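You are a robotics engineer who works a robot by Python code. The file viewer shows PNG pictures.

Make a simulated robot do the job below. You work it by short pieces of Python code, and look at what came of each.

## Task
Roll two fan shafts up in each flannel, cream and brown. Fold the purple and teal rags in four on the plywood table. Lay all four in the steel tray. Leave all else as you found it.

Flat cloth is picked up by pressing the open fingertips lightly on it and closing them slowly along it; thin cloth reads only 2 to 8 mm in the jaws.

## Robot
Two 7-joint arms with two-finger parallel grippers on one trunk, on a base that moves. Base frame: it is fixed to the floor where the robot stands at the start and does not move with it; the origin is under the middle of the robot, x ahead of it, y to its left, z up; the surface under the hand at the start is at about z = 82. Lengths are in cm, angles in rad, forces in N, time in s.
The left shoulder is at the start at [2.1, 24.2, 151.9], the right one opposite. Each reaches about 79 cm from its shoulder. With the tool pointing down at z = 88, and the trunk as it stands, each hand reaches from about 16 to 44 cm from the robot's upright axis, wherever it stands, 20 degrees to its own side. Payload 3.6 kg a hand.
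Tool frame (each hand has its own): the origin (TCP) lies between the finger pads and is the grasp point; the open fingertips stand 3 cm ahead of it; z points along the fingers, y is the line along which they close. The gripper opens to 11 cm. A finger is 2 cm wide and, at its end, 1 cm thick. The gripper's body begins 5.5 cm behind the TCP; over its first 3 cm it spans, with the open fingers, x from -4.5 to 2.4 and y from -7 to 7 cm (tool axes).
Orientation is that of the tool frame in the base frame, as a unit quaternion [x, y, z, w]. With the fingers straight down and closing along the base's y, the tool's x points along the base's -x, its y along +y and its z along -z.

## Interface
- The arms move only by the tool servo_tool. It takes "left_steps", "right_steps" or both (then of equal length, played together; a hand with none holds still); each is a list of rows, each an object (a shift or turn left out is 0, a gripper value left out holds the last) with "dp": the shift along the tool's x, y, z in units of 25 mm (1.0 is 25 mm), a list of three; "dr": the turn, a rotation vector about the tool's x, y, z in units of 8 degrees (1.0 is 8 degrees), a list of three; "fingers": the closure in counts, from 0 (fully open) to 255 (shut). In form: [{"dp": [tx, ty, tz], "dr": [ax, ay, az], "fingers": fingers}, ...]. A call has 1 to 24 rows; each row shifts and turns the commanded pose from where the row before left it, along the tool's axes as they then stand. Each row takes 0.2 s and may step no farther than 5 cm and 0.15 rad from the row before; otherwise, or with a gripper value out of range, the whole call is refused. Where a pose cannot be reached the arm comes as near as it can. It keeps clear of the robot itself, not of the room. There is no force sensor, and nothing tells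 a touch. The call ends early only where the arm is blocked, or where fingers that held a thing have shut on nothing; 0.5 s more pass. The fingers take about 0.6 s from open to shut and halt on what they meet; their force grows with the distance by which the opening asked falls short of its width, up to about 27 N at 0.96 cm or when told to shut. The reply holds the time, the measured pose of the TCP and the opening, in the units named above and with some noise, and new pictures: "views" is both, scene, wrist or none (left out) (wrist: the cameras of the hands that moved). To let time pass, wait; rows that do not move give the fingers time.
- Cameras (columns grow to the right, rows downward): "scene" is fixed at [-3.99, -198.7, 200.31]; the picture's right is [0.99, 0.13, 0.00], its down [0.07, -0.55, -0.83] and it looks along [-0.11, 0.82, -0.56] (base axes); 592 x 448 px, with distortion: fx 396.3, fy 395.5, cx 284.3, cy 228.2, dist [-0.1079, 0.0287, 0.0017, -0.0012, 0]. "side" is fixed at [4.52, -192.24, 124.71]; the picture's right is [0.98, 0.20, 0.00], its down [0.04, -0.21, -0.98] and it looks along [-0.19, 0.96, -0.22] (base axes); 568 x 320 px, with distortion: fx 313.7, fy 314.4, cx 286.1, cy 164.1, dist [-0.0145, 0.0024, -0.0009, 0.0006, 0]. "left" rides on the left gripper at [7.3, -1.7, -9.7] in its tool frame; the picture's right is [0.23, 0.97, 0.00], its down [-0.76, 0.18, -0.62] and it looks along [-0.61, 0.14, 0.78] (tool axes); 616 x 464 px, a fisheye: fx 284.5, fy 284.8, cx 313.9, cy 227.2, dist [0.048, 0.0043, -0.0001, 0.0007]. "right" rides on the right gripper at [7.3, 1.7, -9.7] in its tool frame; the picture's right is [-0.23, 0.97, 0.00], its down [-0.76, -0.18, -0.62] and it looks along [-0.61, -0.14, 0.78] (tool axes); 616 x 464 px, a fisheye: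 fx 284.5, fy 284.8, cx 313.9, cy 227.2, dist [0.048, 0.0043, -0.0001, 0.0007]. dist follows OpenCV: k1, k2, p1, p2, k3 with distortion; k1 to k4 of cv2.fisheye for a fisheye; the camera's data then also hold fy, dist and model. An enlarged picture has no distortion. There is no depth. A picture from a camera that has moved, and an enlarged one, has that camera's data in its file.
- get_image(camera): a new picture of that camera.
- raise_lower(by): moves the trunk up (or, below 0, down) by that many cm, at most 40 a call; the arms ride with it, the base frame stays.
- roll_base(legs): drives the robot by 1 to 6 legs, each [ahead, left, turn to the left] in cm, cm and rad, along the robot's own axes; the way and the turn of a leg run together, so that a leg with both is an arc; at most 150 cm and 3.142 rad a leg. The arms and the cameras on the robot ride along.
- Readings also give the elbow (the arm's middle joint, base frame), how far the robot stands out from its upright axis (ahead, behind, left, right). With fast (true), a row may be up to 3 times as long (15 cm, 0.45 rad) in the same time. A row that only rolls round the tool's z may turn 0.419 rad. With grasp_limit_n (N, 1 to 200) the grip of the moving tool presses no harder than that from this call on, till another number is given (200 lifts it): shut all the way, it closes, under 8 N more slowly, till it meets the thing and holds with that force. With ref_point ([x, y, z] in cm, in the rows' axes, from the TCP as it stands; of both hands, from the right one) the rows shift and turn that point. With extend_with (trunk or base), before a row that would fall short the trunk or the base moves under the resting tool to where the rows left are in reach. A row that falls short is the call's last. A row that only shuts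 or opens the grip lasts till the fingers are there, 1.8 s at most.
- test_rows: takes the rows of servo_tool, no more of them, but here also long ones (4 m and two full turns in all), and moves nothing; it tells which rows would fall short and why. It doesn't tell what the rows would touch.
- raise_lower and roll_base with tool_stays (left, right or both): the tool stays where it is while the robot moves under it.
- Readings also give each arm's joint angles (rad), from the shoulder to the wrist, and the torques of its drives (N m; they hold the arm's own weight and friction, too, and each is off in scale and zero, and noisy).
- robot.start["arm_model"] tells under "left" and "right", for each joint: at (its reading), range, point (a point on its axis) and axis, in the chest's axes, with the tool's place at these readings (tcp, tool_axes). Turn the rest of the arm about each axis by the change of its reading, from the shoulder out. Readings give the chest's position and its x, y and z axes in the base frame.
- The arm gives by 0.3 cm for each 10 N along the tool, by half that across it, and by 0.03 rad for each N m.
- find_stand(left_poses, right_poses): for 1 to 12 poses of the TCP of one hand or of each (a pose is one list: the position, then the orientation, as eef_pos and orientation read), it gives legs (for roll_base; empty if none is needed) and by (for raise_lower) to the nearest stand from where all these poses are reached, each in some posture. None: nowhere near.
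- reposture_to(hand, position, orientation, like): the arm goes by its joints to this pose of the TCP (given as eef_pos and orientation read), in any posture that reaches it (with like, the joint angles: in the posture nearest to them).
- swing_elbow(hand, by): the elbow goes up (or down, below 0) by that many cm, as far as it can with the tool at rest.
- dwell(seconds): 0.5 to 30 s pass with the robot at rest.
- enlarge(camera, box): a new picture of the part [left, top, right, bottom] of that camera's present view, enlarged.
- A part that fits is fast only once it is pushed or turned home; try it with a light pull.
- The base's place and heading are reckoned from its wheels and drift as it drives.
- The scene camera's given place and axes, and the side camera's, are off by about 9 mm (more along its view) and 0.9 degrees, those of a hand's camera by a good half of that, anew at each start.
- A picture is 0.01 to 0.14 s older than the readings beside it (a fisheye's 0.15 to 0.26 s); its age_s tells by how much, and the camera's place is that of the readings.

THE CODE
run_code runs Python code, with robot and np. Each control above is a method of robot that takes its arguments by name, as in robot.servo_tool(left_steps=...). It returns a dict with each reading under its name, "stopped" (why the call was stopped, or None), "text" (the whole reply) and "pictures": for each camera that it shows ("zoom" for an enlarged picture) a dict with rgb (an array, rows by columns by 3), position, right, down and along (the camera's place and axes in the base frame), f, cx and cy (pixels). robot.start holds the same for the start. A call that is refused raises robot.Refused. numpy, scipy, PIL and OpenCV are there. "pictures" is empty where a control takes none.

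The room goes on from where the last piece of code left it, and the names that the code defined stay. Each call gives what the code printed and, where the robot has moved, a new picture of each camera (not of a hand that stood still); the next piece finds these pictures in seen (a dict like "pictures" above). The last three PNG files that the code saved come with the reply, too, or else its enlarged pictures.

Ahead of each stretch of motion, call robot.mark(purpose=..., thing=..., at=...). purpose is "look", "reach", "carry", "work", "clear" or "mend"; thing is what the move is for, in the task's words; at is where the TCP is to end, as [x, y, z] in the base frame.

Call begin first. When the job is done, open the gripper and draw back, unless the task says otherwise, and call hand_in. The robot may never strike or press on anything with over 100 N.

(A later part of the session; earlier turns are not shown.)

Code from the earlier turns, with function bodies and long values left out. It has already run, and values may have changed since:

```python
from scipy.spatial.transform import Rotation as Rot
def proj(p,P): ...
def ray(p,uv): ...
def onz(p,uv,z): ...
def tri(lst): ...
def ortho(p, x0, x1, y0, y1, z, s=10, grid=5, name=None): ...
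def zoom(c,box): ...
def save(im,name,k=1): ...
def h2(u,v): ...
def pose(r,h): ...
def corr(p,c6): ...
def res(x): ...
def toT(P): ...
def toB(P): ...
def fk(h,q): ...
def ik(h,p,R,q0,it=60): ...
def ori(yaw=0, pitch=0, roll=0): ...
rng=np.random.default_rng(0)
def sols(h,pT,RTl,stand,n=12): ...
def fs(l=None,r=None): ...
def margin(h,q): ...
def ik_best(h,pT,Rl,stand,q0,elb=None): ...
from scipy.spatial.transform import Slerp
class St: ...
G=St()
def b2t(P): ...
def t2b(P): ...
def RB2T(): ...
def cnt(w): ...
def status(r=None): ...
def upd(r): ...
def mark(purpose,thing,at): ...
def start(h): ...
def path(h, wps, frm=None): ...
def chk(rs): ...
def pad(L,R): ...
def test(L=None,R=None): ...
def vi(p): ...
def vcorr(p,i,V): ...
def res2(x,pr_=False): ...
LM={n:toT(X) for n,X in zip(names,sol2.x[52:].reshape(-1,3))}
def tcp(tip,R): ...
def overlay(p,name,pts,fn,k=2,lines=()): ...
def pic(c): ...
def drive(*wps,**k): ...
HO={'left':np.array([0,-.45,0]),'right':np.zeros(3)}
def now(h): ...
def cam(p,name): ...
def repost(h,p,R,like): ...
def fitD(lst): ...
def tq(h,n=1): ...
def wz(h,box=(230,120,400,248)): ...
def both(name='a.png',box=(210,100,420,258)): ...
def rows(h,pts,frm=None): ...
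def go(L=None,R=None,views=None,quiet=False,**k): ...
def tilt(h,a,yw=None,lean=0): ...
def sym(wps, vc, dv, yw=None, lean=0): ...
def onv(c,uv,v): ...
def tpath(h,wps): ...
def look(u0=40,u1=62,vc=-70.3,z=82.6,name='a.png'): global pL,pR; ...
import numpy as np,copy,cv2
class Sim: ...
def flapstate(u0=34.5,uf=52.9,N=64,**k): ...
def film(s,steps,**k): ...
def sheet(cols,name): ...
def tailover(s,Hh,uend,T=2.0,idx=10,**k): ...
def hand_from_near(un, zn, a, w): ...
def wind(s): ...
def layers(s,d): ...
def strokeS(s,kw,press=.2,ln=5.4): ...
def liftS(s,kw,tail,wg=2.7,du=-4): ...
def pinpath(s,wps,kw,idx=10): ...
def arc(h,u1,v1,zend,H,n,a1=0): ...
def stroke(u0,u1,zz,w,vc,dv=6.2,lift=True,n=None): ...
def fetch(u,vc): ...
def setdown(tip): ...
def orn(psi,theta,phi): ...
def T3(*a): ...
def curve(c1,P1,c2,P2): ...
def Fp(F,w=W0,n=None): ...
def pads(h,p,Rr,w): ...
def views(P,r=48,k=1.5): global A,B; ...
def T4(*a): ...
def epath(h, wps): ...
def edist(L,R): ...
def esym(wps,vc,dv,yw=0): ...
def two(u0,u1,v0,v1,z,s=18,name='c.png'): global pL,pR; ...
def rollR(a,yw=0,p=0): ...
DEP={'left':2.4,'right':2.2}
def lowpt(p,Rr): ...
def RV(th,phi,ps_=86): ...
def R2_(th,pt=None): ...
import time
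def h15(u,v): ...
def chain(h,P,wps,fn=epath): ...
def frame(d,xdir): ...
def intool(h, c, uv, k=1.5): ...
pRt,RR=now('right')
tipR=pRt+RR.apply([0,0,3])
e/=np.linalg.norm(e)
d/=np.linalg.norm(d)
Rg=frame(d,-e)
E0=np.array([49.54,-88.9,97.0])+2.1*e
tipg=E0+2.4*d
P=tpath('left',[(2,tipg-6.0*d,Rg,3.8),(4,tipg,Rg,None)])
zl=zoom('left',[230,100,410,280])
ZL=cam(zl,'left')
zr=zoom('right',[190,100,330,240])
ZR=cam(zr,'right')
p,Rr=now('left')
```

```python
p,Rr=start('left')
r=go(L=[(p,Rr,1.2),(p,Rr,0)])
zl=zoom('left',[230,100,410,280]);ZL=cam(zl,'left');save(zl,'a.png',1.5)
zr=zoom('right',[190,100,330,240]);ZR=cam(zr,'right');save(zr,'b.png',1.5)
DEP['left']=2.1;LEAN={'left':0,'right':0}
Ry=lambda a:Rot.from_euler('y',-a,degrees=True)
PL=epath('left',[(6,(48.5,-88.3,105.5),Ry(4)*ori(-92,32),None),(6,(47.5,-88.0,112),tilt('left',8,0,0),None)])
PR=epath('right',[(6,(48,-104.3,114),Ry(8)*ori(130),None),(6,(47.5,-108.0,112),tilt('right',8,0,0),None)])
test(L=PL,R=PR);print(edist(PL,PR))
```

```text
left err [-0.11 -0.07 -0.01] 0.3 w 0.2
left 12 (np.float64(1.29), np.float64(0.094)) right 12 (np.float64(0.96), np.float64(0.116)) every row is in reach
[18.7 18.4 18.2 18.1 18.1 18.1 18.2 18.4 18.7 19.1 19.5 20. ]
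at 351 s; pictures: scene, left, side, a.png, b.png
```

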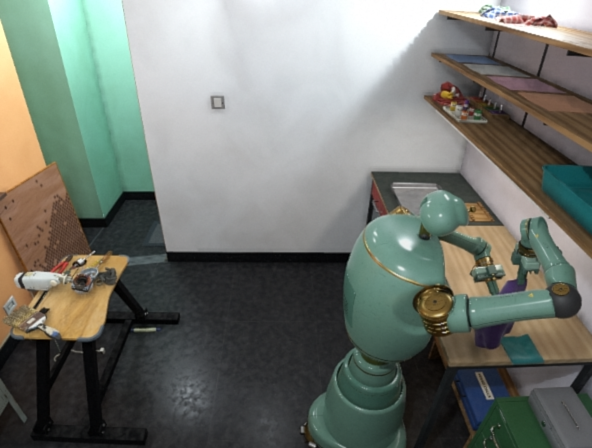

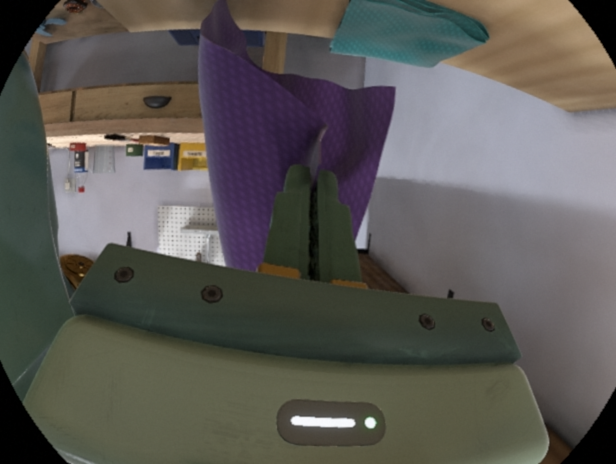

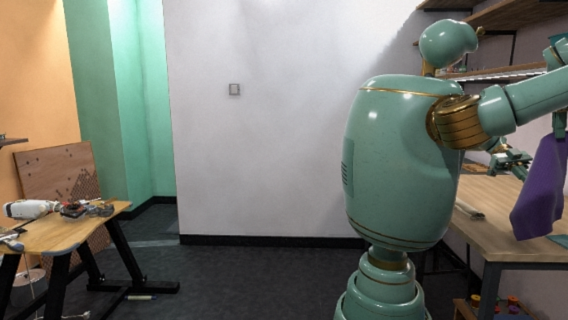

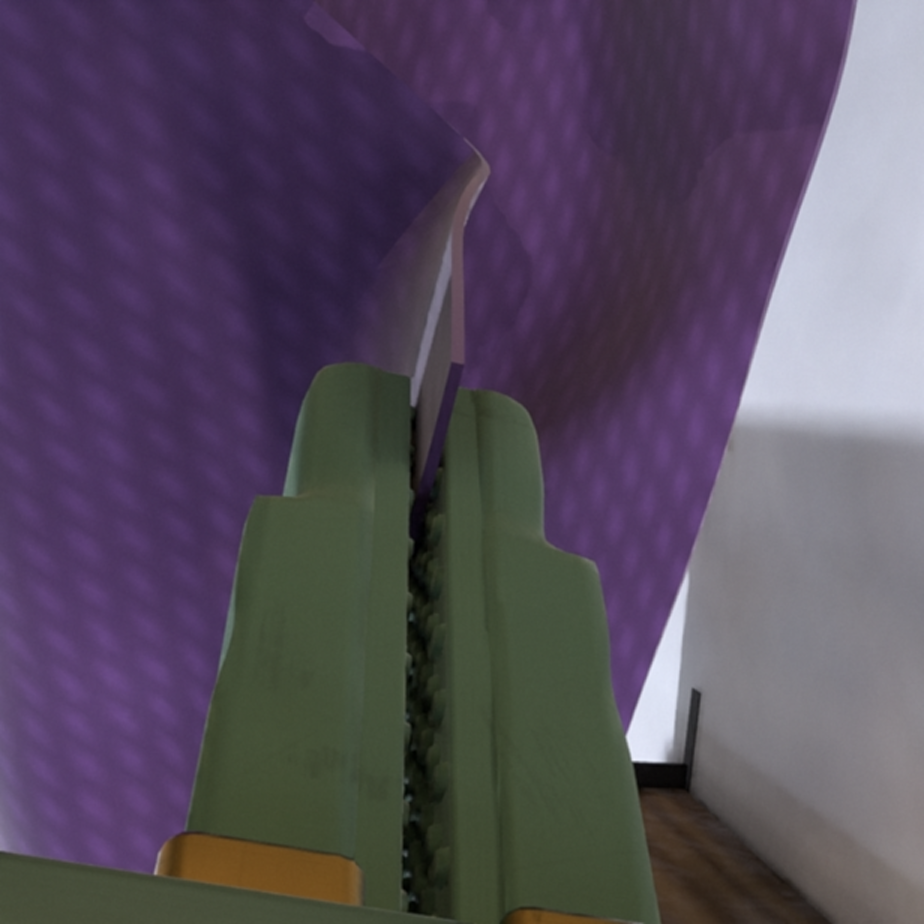

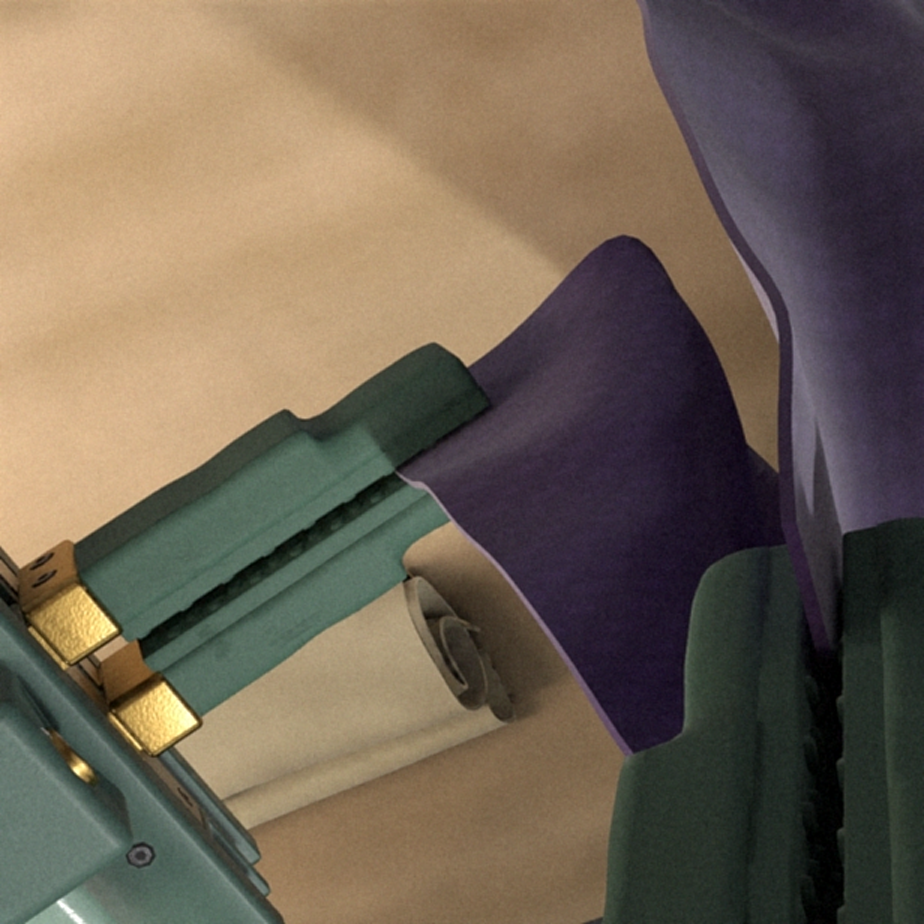

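```python
DEP['left']=1.95
PL=epath('left',[(6,(48.5,-88.3,105.5),Ry(4)*ori(-92,32),None),(6,(47.5,-88.3,112),tilt('left',8,0,0),None)])
PR=epath('right',[(6,(48,-104.3,114),Ry(8)*ori(130),None),(6,(47.5,-107.9,112),tilt('right',8,0,0),None)])
mark('work','purple rag',PR[-1][0]-[10,0,0])
r=go(L=PL,R=PR)
if min(r['left_grip_width'],r['right_grip_width'])>.1:
    r=drive((-5,-94.57,-0.012))
status()
time.sleep(1)
views((37.5,-98,100),r=48)
pR=pic('right');pL=pic('left');save(np.hstack([pL['rgb'],pR['rgb']]),'c.png',1.3)
```

```text
left err [-0.06 -0.1   0.07] 0.1 w 0.2
right err [-0.01 -0.01 -0.05] 0.3 w 0.2
left [ 37.72 -88.45 112.98] z [ 0.14 -0.   -0.99] y [ 0.99 -0.    0.14] w 0.2 q [ 2.08  0.46 -1.54  1.95  2.45 -1.98  0.59] tq [13.17 -0.85  6.55 -2.27 -0.07 -0.13 -0.02] elb [ 31. -59. 129.]
right [  37.79 -108.04  112.6 ] z [ 0.14 -0.   -0.99] y [-0.99  0.   -0.14] w 0.2 q [ 2.    0.65 -1.46  2.04 -2.09  2.1   2.25] tq [13.91  0.48  6.61 -1.19  0.    0.14 -0.02] elb [  28. -136.  127.]
base [ -4.34 -94.64] -0.009 chest [  1.09 -94.59 119.17] [ 0.98  0.12 -0.15] stopped None t 354.9
at 358 s; pictures: scene, right, left, side, a.png, b.png, c.png
```

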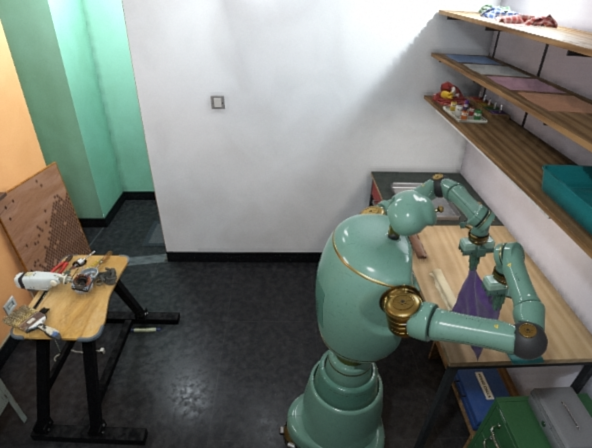

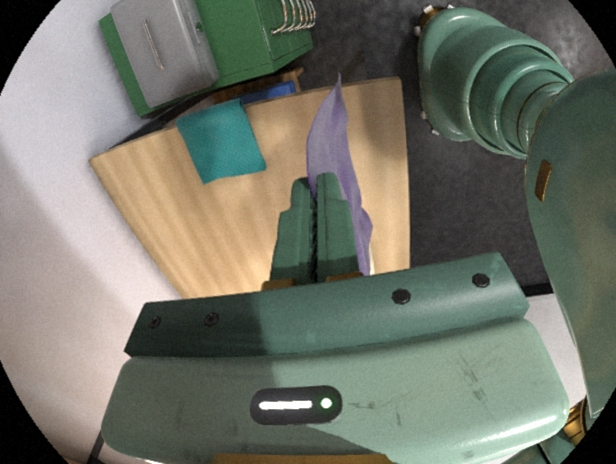

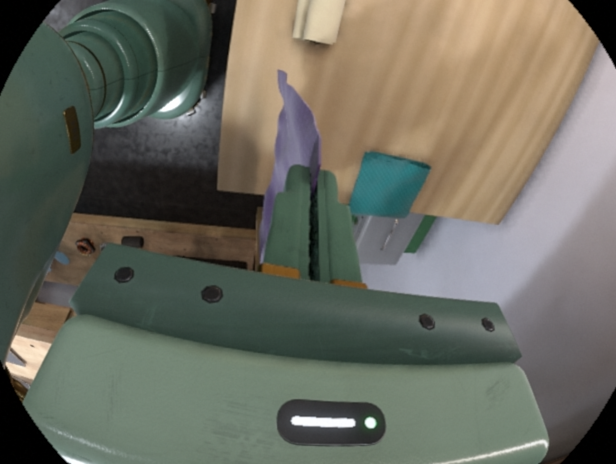

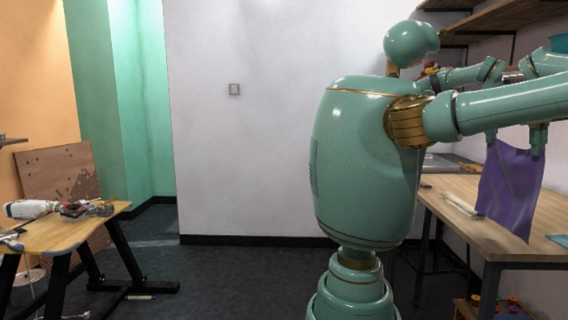

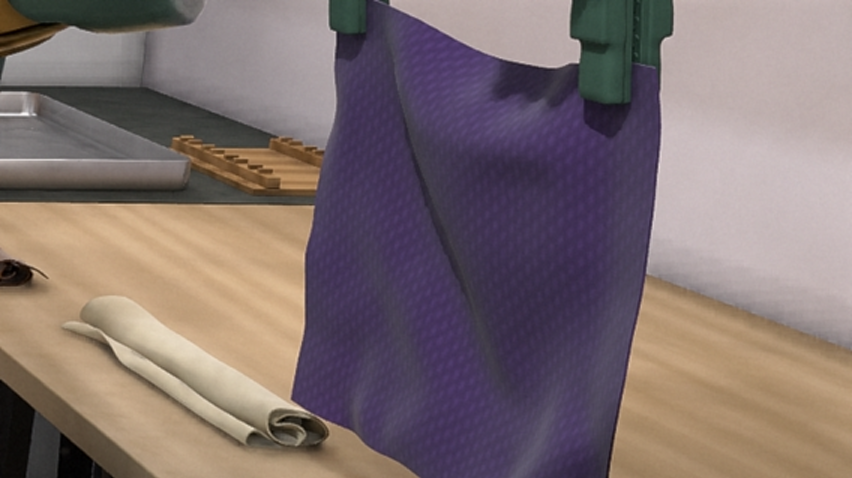

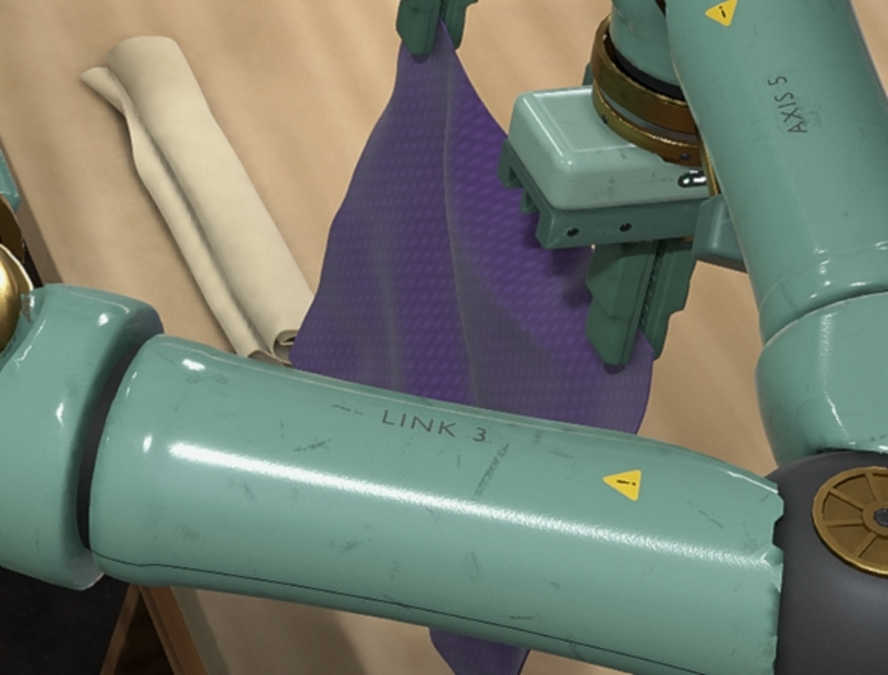

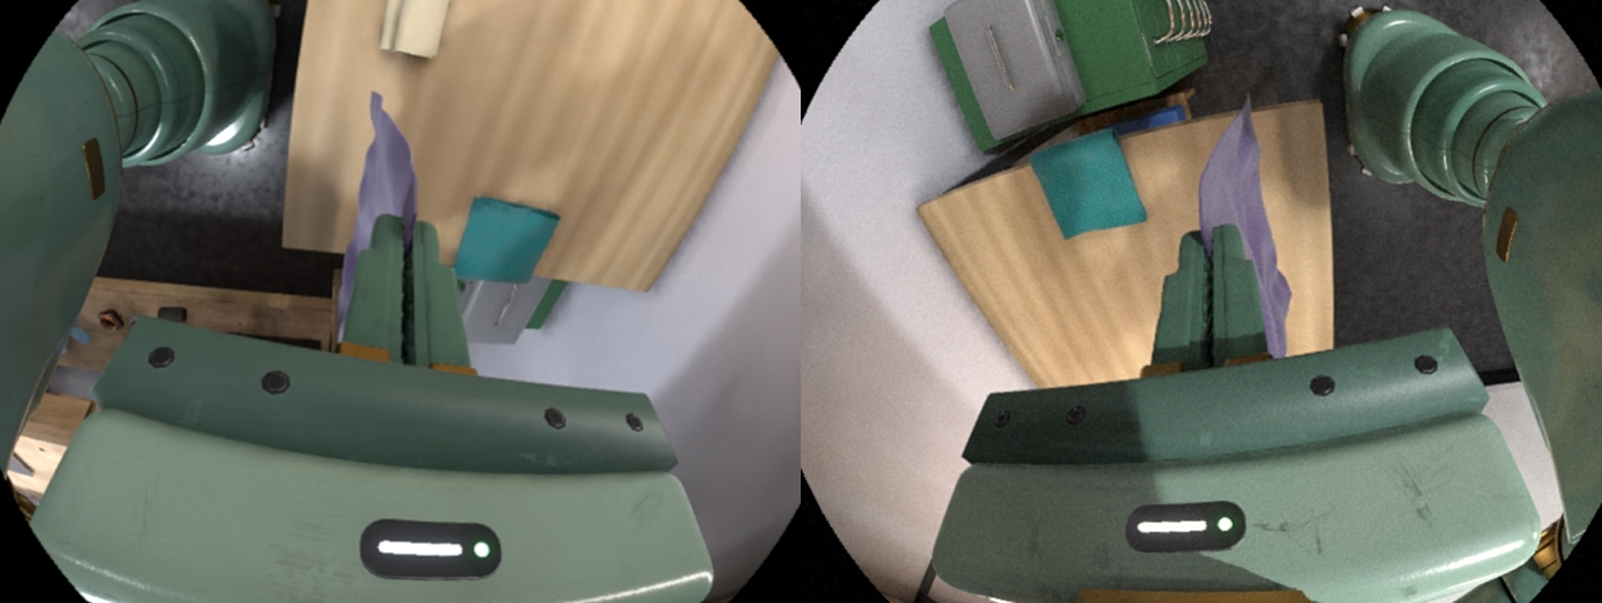

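```python
k13=lambda u,v:((u-.15)/1.3,(v-.15)/1.3)
D_old=G.D.copy()
fitD([(pL,'left',k13(283,247),LM['T2']),(pL,'left',k13(648,292),LM['T6']),(pR,'right',k13(521,100),LM['T2']),(pR,'right',k13(116,208),LM['T6'])]);G.cmd={}
print(D_old)
z=zoom('side',[455,125,567,250]);B=cam(z,'side');save(z,'a.png',2)
zl=zoom('left',[230,20,400,200]);ZL=cam(zl,'left');save(zl,'b.png',1.2)
zr=zoom('right',[250,40,420,220]);ZR=cam(zr,'right');save(zr,'c.png',1.2)
```

```text
D [-0.15 -1.7 ] 0.0004 [-0.4 -1.  -0.2 -1.1 -1.  -0.4  0.3 -1.2 -0.3]
[-0.52 -1.73  0.  ]
at 359 s; pictures: a.png, b.png, c.png
```

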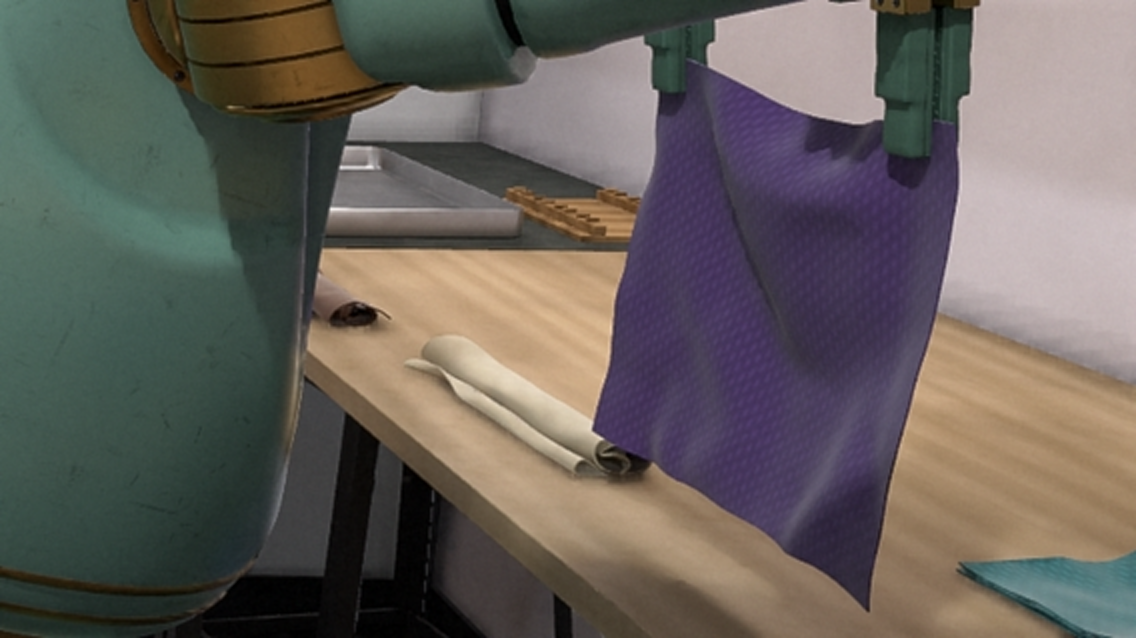

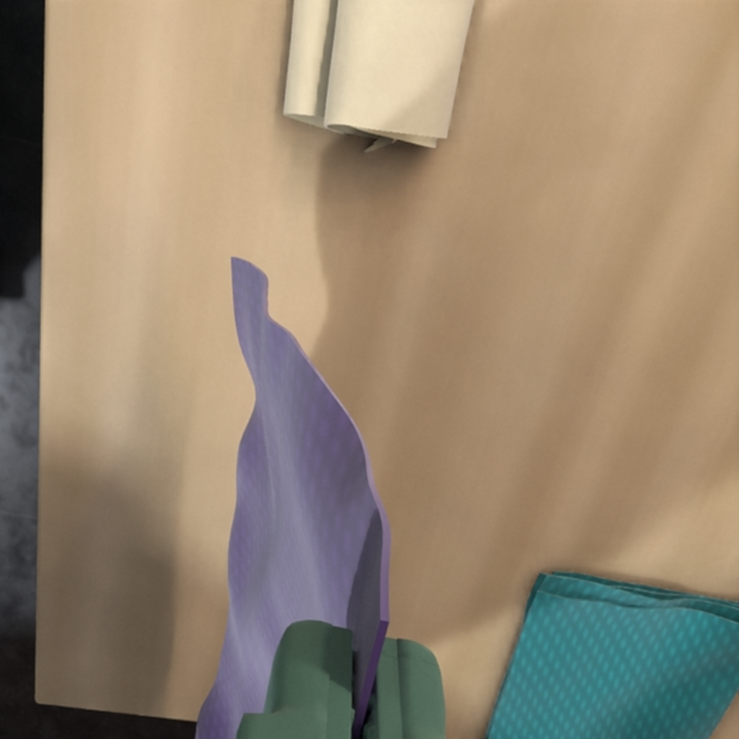

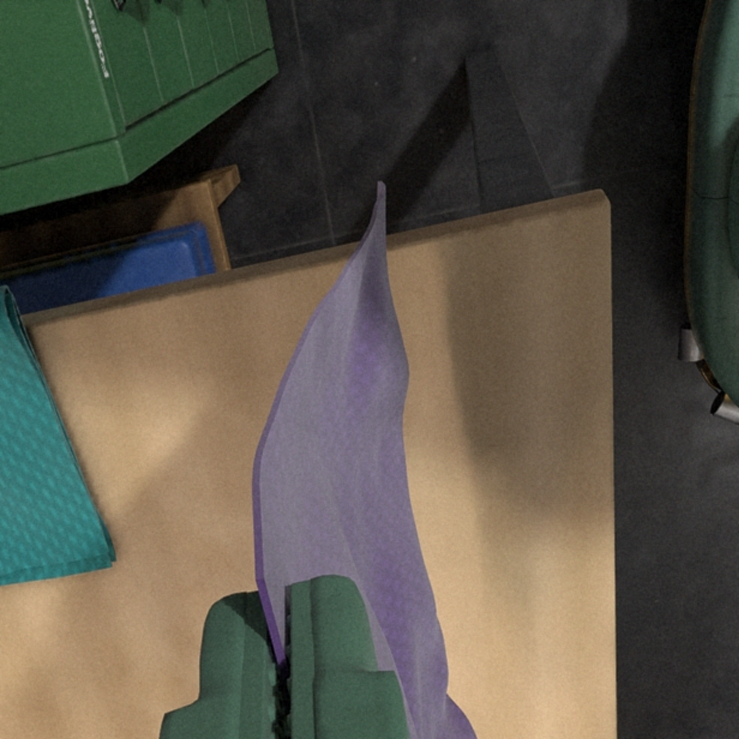

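```python
k12=lambda u,v:((u-.1)/1.2,(v-.1)/1.2)
print('BL',tri([(ZL,k12(232,258)),(B,h2(592,431))]),'BR',tri([(ZR,k12(381,181)),(B,h2(868,612))]),'TR',tri([(ZR,k12(258,577)),(B,h2(956,121))]))
status()
for h in('left','right'):
    p,Rr=now(h);print(h,p+Rr.apply([0,0,3-DEP[h]]))
```

```text
BL (array([ 36.64, -86.57,  86.68]), [0.22, 0.22]) BR (array([  37.8 , -110.52,   85.73]), [0.12, 0.12]) TR (array([  37.87, -110.43,  111.78]), [0.11, 0.11])
left [ 37.96 -88.38 112.98] z [ 0.14 -0.   -0.99] y [ 0.99 -0.    0.14] w 0.2 q [ 2.08  0.46 -1.54  1.95  2.45 -1.98  0.59] tq [13.17 -0.85  6.55 -2.27 -0.07 -0.13 -0.02] elb [ 31. -59. 129.]
right [  37.97 -107.98  112.6 ] z [ 0.14 -0.   -0.99] y [-0.99  0.   -0.14] w 0.2 q [ 2.    0.65 -1.46  2.04 -2.09  2.1   2.25] tq [13.91  0.48  6.61 -1.19  0.    0.14 -0.02] elb [  28. -136.  127.]
base [ -4.11 -94.46] -0.012 chest [  1.31 -94.43 119.17] [ 0.98  0.12 -0.15] stopped None t 354.9
left [ 38.11 -88.39 111.94]
right [  38.07 -107.98  111.91]
at 359 s; pictures: none, as the robot has not moved
```

```python
vc=-97.85
W1=[(3,35.8,108.4,8,None),(3,40.3,104.9,5,None),(3,45.8,100.8,3,None),(3,50.3,96.8,5,None)]
W2=[(3,46.5,95.4,16,None),(3,41.5,90.8,32,None),(3,38.2,85.3,43,None),(1,38.1,85.45,43,1.5),(3,35.5,87.6,40,2.2)]
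PL,PR=esym(W1+W2,vc,10.3)
test(L=PL,R=PR)
```

```text
left 25 (np.float64(2.66), np.float64(0.093)) right 25 (np.float64(2.64), np.float64(0.093)) right hand would fall short: row 18, 19, 20 (row 18: joint 5, 7 at its end (1 is at the shoulder); short by 2.0 cm and 0.052 rad; another posture of the arm reaches the last pose; with extend_with the robot looks for a place from which the rows are in reach)
at 359 s; pictures: scene, side
```

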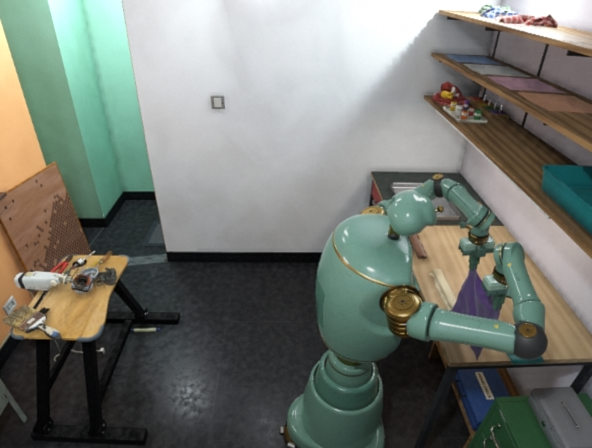

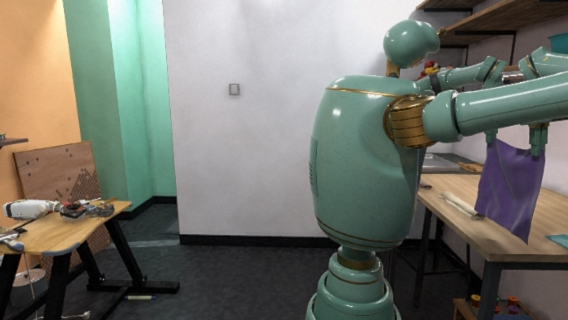

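```python
def chestT():
    r=G.r;c=b2t(r['chest position']);M=RB2T().as_matrix()@np.array(r['chest axes']).T;return c,M
def best_q(h,p,Rr,q0,shift=(0,0,0),n=25,sd=.5):
    c,M=chestT();pc=M.T@(np.array(p)-HO[h]-c-np.array(shift));Rc=M.T@Rr.as_matrix();best=None
    for k in range(n):
        q,e=ik(h,pc,Rc,np.array(q0)+(rng.normal(0,sd,7) if k else 0))
        if e<.1 and np.sign(q[5])==np.sign(q0[5]):
            m=margin(h,q).min()
            if best is None or m>best[0]: best=(round(m,2),np.round(q,2),np.round(M@fk(h,q)[2][3]+c+np.array(shift)))
    return best
q0=G.r['right_joint angles']
for a in(25,30,35,43):
    for sh in(0,-5,-10):
        Rr=tilt('right',a,0,0);p=np.array([38.2,-108.15,85.3])-Rr.apply([0,0,.7])
        print(a,sh,best_q('right',p,Rr,q0,(sh,0,0)))
```

```text
25 0 None
25 -5 (np.float64(0.14), array([ 1.65,  0.58, -2.03,  2.02, -2.72,  1.38,  2.87]), array([  25., -134.,  116.]))
25 -10 (np.float64(0.25), array([ 1.62,  0.55, -1.96,  1.82, -2.61,  1.3 ,  2.73]), array([  21., -133.,  115.]))
30 0 None
30 -5 None
30 -10 (np.float64(0.13), array([ 1.66,  0.54, -2.04,  1.87, -2.73,  1.28,  2.87]), array([  21., -133.,  116.]))
35 0 None
35 -5 None
35 -10 None
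43 0 None
43 -5 None
43 -10 None
at 359 s; pictures: none, as the robot has not moved
```

```python
for a in(12,16,20):
    Rr=tilt('right',a,0,0);p=np.array([39,-108.15,85])-Rr.apply([0,0,.7]);print(a,best_q('right',p,Rr,q0,n=20,sd=.7))
for a in(32,43):
  Rr=tilt('right',a,0,0);p=np.array([38.2,-108.15,85.3])-Rr.apply([0,0,.7])
  for sh in[(0,0,10),(-3,0,20),(-5,0,28),(0,10,0),(0,20,0),(0,15,15),(0,-10,0),(0,-10,15),(-20,0,0)]:
    print(a,sh,best_q('right',p,Rr,q0,sh,n=16,sd=.7))
for ln in(10,20):
    Rr=tilt('right',40,0,ln);p=np.array([38.2,-108.15,85.3])-Rr.apply([0,0,.7]);print('lean',ln,best_q('right',p,Rr,q0,n=20,sd=.7))
    Rr=tilt('right',40,0,-ln);p=np.array([38.2,-108.15,85.3])-Rr.apply([0,0,.7]);print('lean',-ln,best_q('right',p,Rr,q0,n=20,sd=.7))
```

```text
12 (np.float64(0.31), array([ 1.59,  0.62, -1.91,  2.03, -2.51,  1.47,  2.69]), array([  29., -135.,  115.]))
16 (np.float64(0.2), array([ 1.51,  0.64, -1.85,  2.08, -2.66,  1.54,  2.69]), array([  29., -135.,  113.]))
20 (np.float64(0.15), array([ 1.61,  0.62, -1.98,  2.11, -2.71,  1.47,  2.84]), array([  29., -135.,  115.]))
32 (0, 0, 10) None
32 (-3, 0, 20) None
32 (-5, 0, 28) None
32 (0, 10, 0) None
32 (0, 20, 0) None
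32 (0, 15, 15) None
32 (0, -10, 0) None
32 (0, -10, 15) None
32 (-20, 0, 0) (np.float64(0.32), array([ 1.59,  0.42, -1.93,  1.44, -2.54,  1.1 ,  2.62]), array([  12., -129.,  114.]))
43 (0, 0, 10) None
43 (-3, 0, 20) (np.float64(0.05), array([ 0.76,  0.5 , -1.64,  1.53,  2.61,  1.22,  2.95]), array([  16., -131.,  115.]))
43 (-5, 0, 28) None
43 (0, 10, 0) None
43 (0, 20, 0) None
43 (0, 15, 15) None
43 (0, -10, 0) None
43 (0, -10, 15) None
43 (-20, 0, 0) (np.float64(0.05), array([ 0.74,  0.26, -0.71,  1.54,  2.81,  1.49,  1.85]), array([   2., -125.,   95.]))
lean 10 None
lean -10 (np.float64(0.31), array([ 1.01,  0.58, -1.54,  2.2 ,  2.51,  2.24,  2.31]), array([  24., -134.,  101.]))
lean 20 None
lean -20 (np.float64(0.05), array([ 1.89,  0.04, -2.46,  2.11, -2.81,  1.74, -2.81]), array([  34., -118.,  122.]))
at 359 s; pictures: none, as the robot has not moved
```

```python
W1=[(3,36.3,108.4,8,None),(3,40.6,104.9,5,None),(3,45.8,100.8,3,None),(3,50.3,96.8,5,None)]
W2=[(3,47,95.4,12,None),(3,42.5,90.8,18,None),(3,39.6,85.5,21,None),(1,39.4,85.5,21,1.5),(3,36,86.6,16,2.2)]
PL,PR=esym(W1+W2,vc,10.3)
L_,R_=PL,PR
tx=robot.test_rows(left_steps=rows('left',PL[1:]),right_steps=rows('right',PR[1:]))['text'];print(tx)
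if 'every row' in tx:
    PL,PR=esym(W1,vc,10.3)
    mark('work','purple rag',PR[-1][0])
    r=go(L=PL,R=PR);status()
    z=zoom('side',[470,160,567,260]);B=cam(z,'side');save(z,'a.png',2)
    two(30,58,-114,-82,81.9,s=18)
    z=zoom('scene',[430,280,560,380]);A=cam(z,'scene');save(z,'b.png',1.5)
```

```text
every row is in reach
left err [-0.17 -0.02 -0.01] 0.2 w 0.2
right err [-0.09 -0.02  0.06] 0.3 w 0.2
left [ 50.03 -87.57  97.84] z [ 0.09  0.   -1.  ] y [ 1.   -0.    0.09] w 0.2 q [ 1.66  0.37 -1.56  1.49  2.03 -1.85  0.15] tq [15.48 -1.09  7.47 -0.44 -0.28  0.03 -0.03] elb [ 34. -62. 117.]
right [  50.15 -108.17   97.56] z [ 0.09 -0.   -1.  ] y [-1.   -0.   -0.09] w 0.2 q [ 1.69  0.5  -1.6   1.55 -2.23  1.79  2.05] tq [16.36  1.74  7.24  0.69 -0.15  0.    0.07] elb [  31. -131.  118.]
base [ -4.1  -94.46] -0.012 chest [  1.12 -94.41 119.19] [ 0.98  0.12 -0.14] stopped None t 362.1
at 363 s; pictures: scene, right, left, side, a.png, c.png, b.png
```

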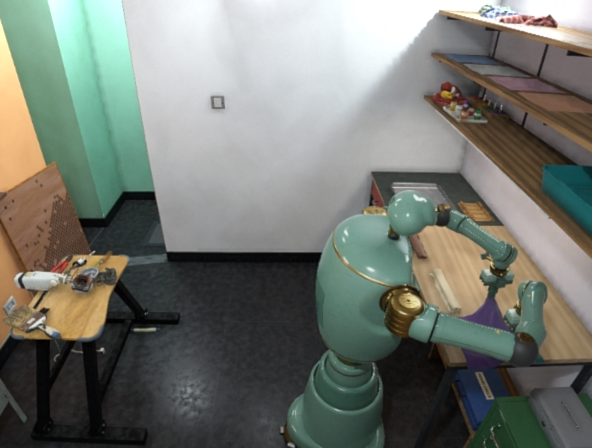

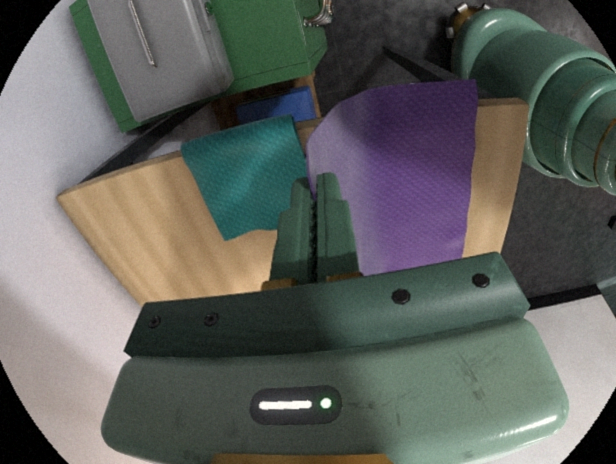

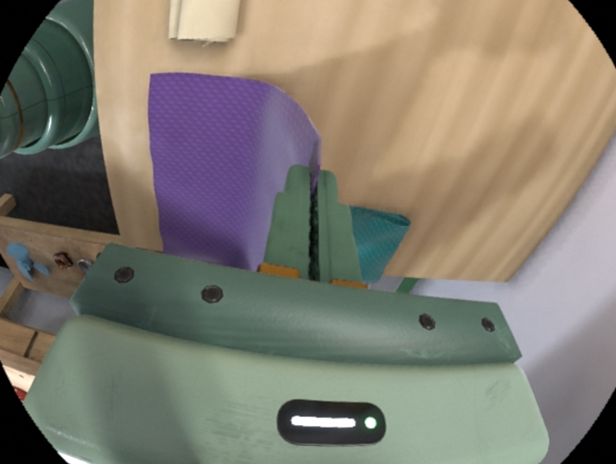

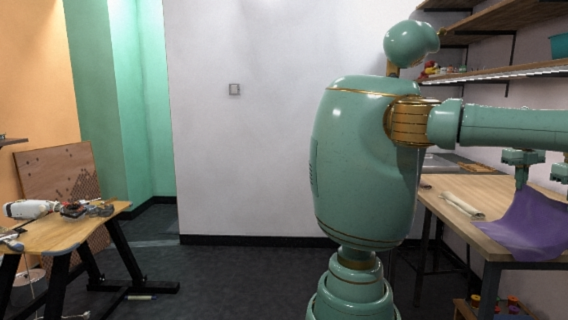

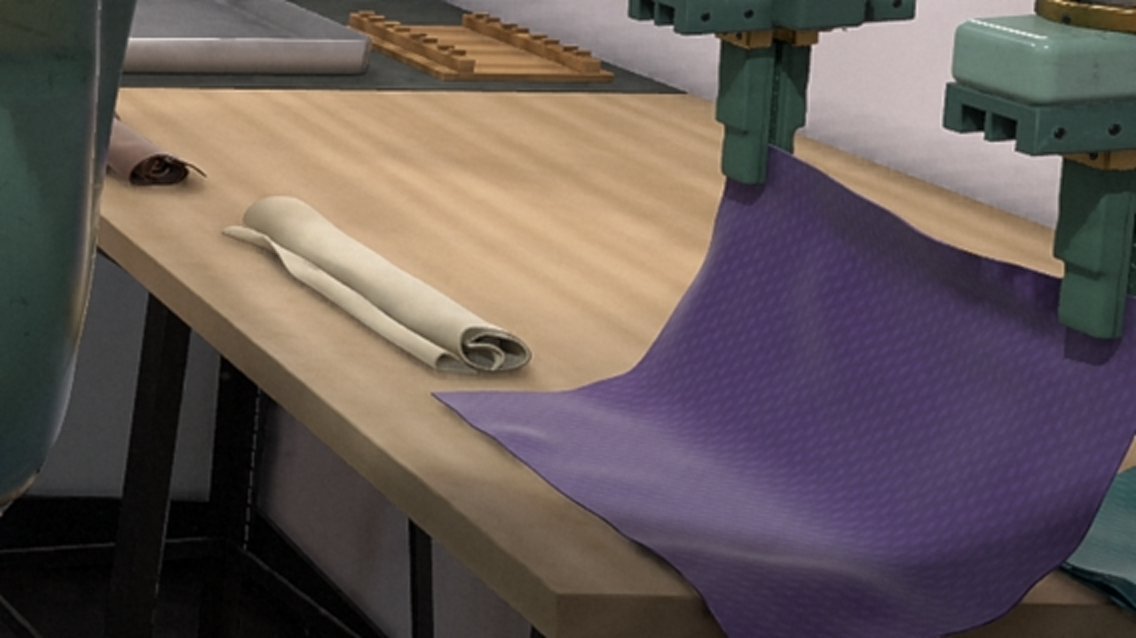

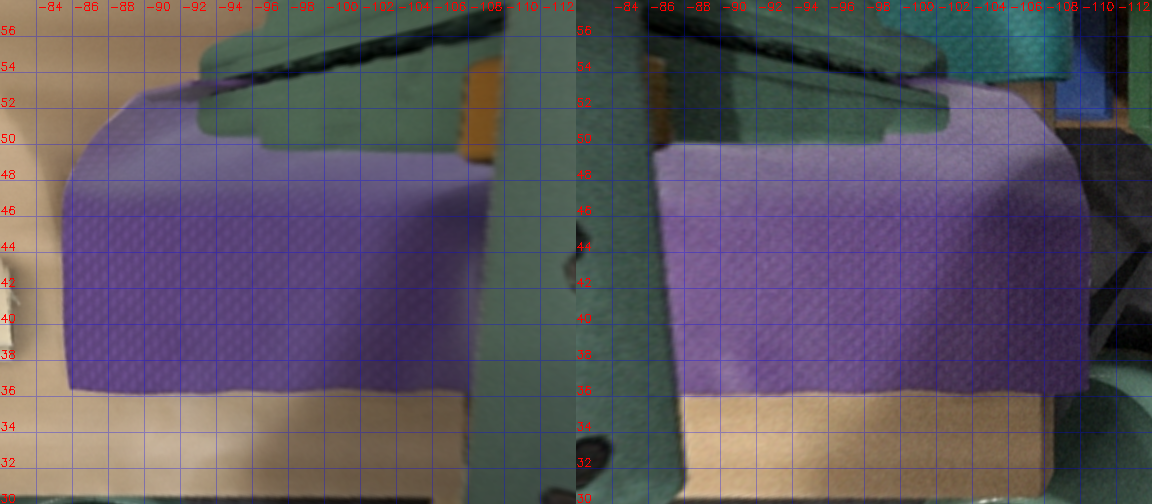

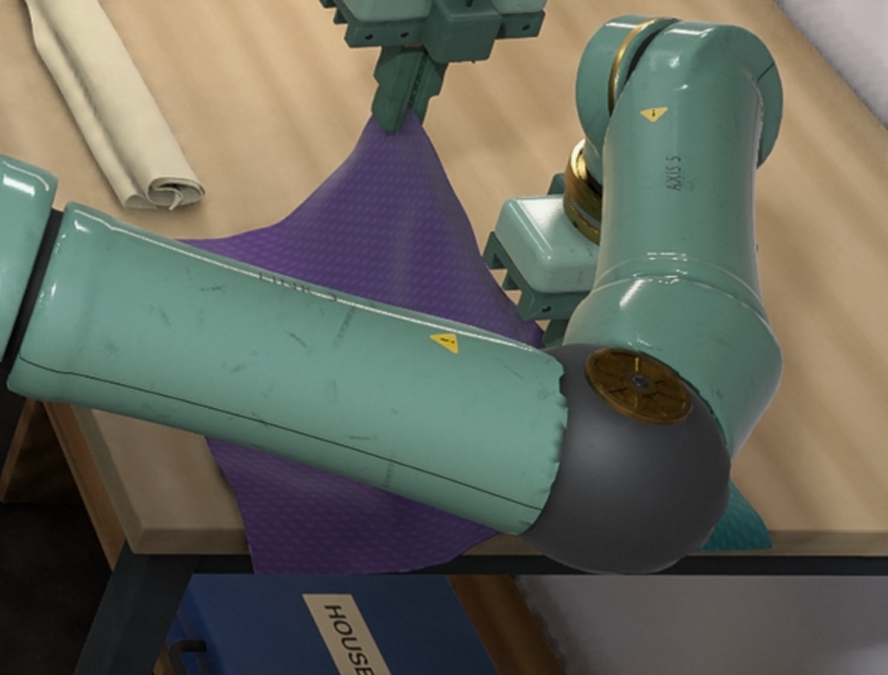

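```python
vc=-98.2
for a in(24,22,20,18,16):
    W2=[(3,46.6,95.4,11,None),(3,41.7,90.8,a-4,None),(3,38.3,85.5,a,None)]
    W3=[(1,38.1,85.45,a,1.5),(3,34.8,86.4,a-8,2.2)]
    PL,PR=esym(W2+W3,vc,10.35)
    tx=robot.test_rows(left_steps=rows('left',PL),right_steps=rows('right',PR))['text'];print(a,tx[:150])
    if 'every row' in tx: break
AT=a
PL,PR=esym(W2,vc,10.35)
r=go(L=PL,R=PR);status()
z=zoom('side',[470,190,567,270]);B=cam(z,'side');save(z,'a.png',2)
two(30,58,-114,-82,81.9,s=18)
z=zoom('scene',[440,300,540,380]);A=cam(z,'scene');save(z,'b.png',1.5)
```

```text
24 every row is in reach
left err [-0.13 -0.08  0.09] 0.2 w 0.2
right err [-0.15  0.09  0.11] 0.2 w 0.2
left [ 37.74 -87.93  86.55] z [ 0.41  0.   -0.91] y [0.91 0.   0.41] w 0.2 q [ 1.41  0.47 -1.79  2.1   1.3  -1.79  0.75] tq [11.45 -1.4   6.19  1.41 -0.67 -0.31  0.03] elb [ 31. -59. 110.]
right [  37.87 -108.46   86.25] z [ 0.41 -0.   -0.91] y [-0.91 -0.   -0.41] w 0.2 q [ 1.56  0.65 -1.96  2.19 -2.86  1.56  2.85] tq [12.52  2.17  6.09  2.21 -0.29  0.   -0.02] elb [  28. -136.  114.]
base [ -4.1  -94.46] -0.012 chest [  1.13 -94.42 119.17] [ 0.98  0.12 -0.14] stopped None t 365.1
at 365 s; pictures: scene, right, left, side, a.png, c.png, b.png
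```

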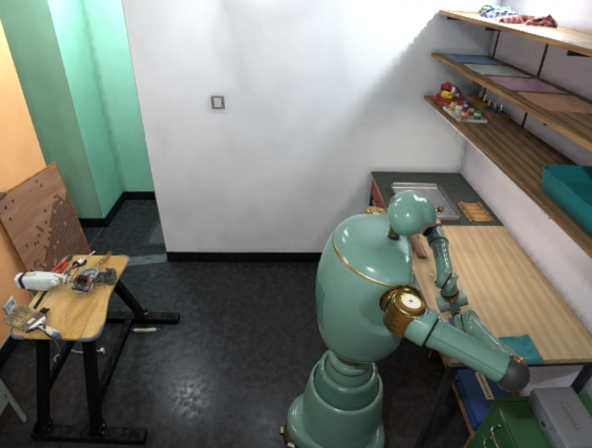

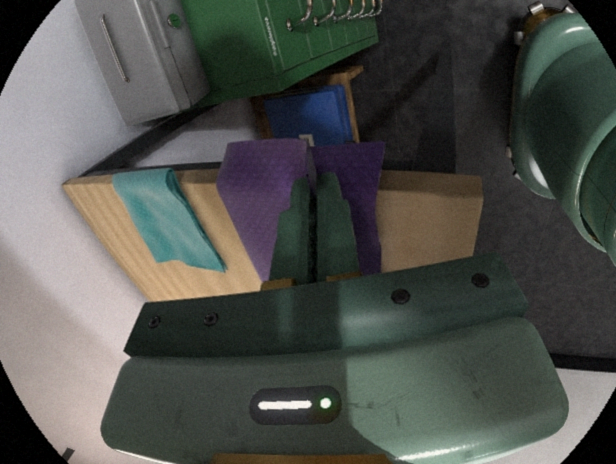

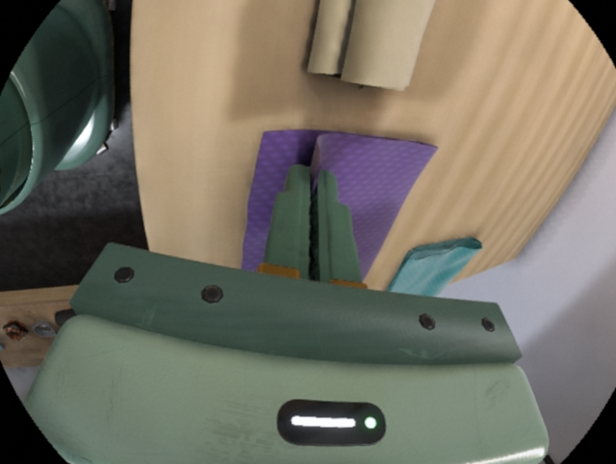

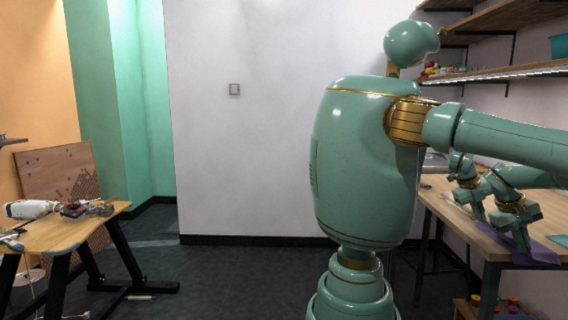

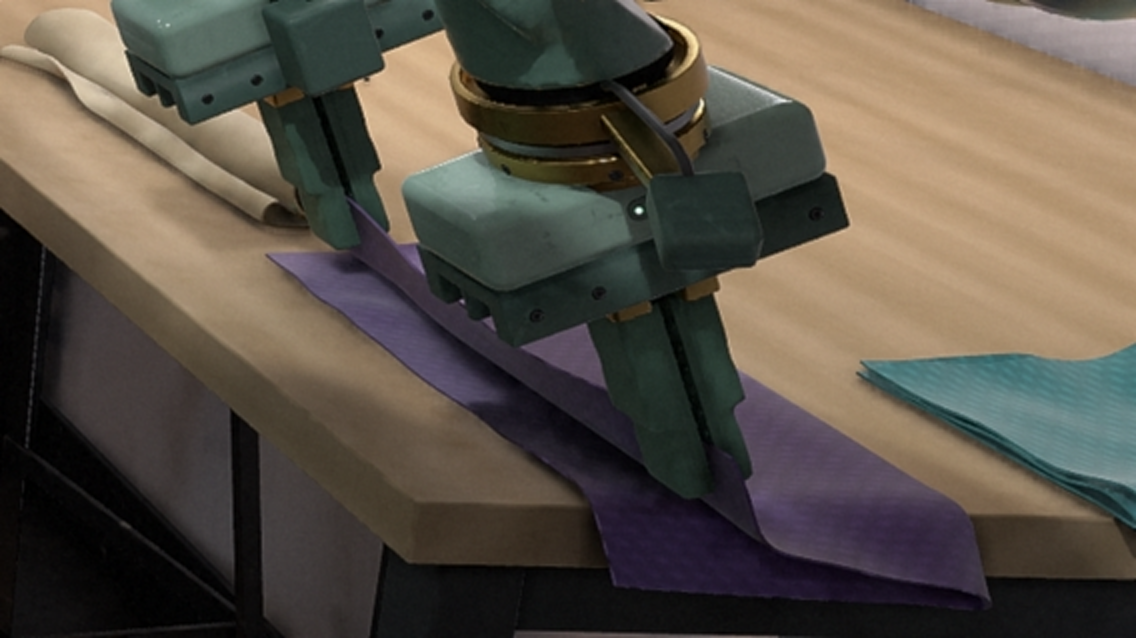

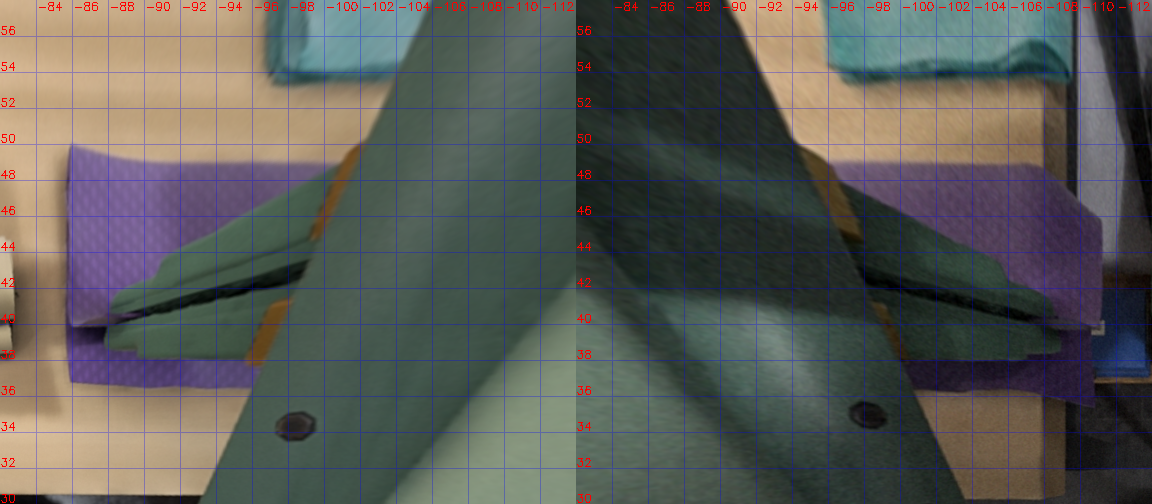

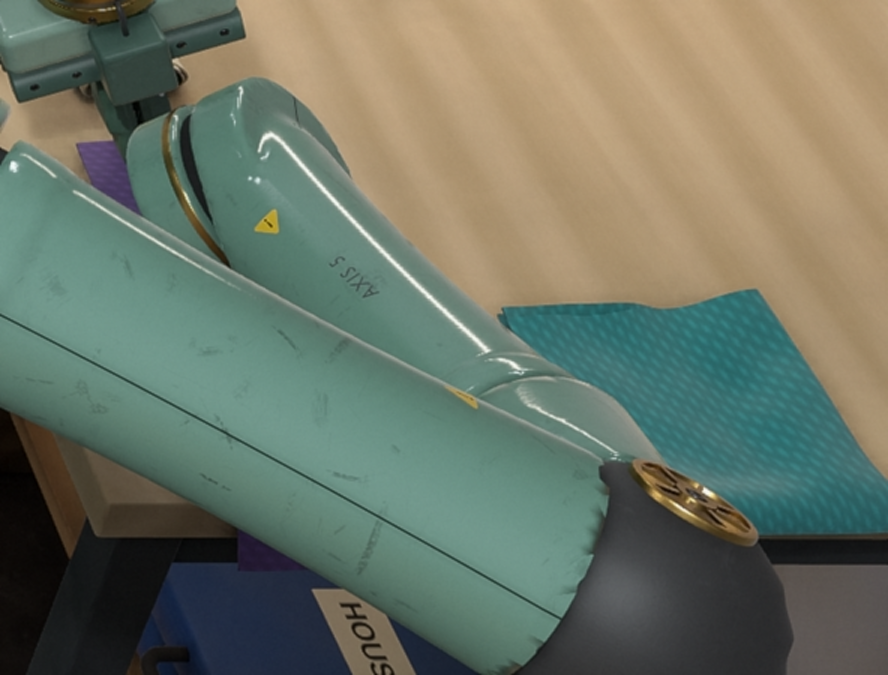

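```python
PL,PR=esym([(1,38.1,85.45,24,1.5),(3,34.8,86.4,16,2.2)],vc,10.35)
PL=chain('left',PL,[(4,(36,-84,93),tilt('left',12,0,0),4),(6,(39.5,-71,95),tilt('left',8,0,0),7)],tpath)
YW2=0
def Rmix(Ra,Rb,t): return Slerp([0,1],Rot.concatenate([Ra,Rb]))(t)
Ra=tilt('right',16,0,0)
for PT in(22,12):
    PRa=chain('right',PR,[(4,(36,-112,89),Rmix(Ra,R2_(78),.2),3.5),(6,(39,-116,86.5),Rmix(Ra,R2_(78),.65),4.4),(5,(41,-113.5,82.0),R2_(78),4.4)],tpath)
    DEP['right']=1.9
    PRb=chain('right',PRa,[(3,(42.8,-108.65,81.5),R2_(78),4.2)],tpath)
    PRc=chain('right',PRb,[(4,(42.3,-113.0,86.3),R2_(52),None),(5,(42.3,-117.3,91.5),R2_(22),None),(3,(42.3,-112.0,94.2),R2_(3),None),(3,(42.3,-104.8,91.7),R2_(-16),None),(3,(42.3,-100.2,87.7),R2_(-31),None),(3,(42.3,-97.7,85.4),R2_(-40),None),(3,(41.5,-94.6,87.8),R2_(-36),None)])
    DEP['right']=2.3
    print(PT);test(R=PRa);test(R=PRc)
test(L=PL)
```

```text
22
right 19 (np.float64(2.04), np.float64(0.121)) every row is in reach
right 46 (np.float64(2.89), np.float64(0.121)) right hand would fall short: row 21, 22, 23, 24 (row 21: the arm would meet the other arm; short by 3.1 cm and 0.122 rad; the last pose is in reach with the trunk moved by -15.0 cm; with extend_with the robot looks for a place from which the rows are in reach)
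12
right 19 (np.float64(2.06), np.float64(0.128)) every row is in reach
right 46 (np.float64(2.89), np.float64(0.128)) right hand would fall short: row 15, 16, 17, 18, 19, 20, 21, 22, 23, 24 (row 15: joint 3, 5 at its end (1 is at the shoulder); short by 2.2 cm and 0.157 rad; the last pose is in reach with the trunk moved by -15.0 cm; with extend_with the robot looks for a place from which the rows are in reach)
left 14 (np.float64(2.91), np.float64(0.047)) every row is in reach
at 365 s; pictures: scene, side
```

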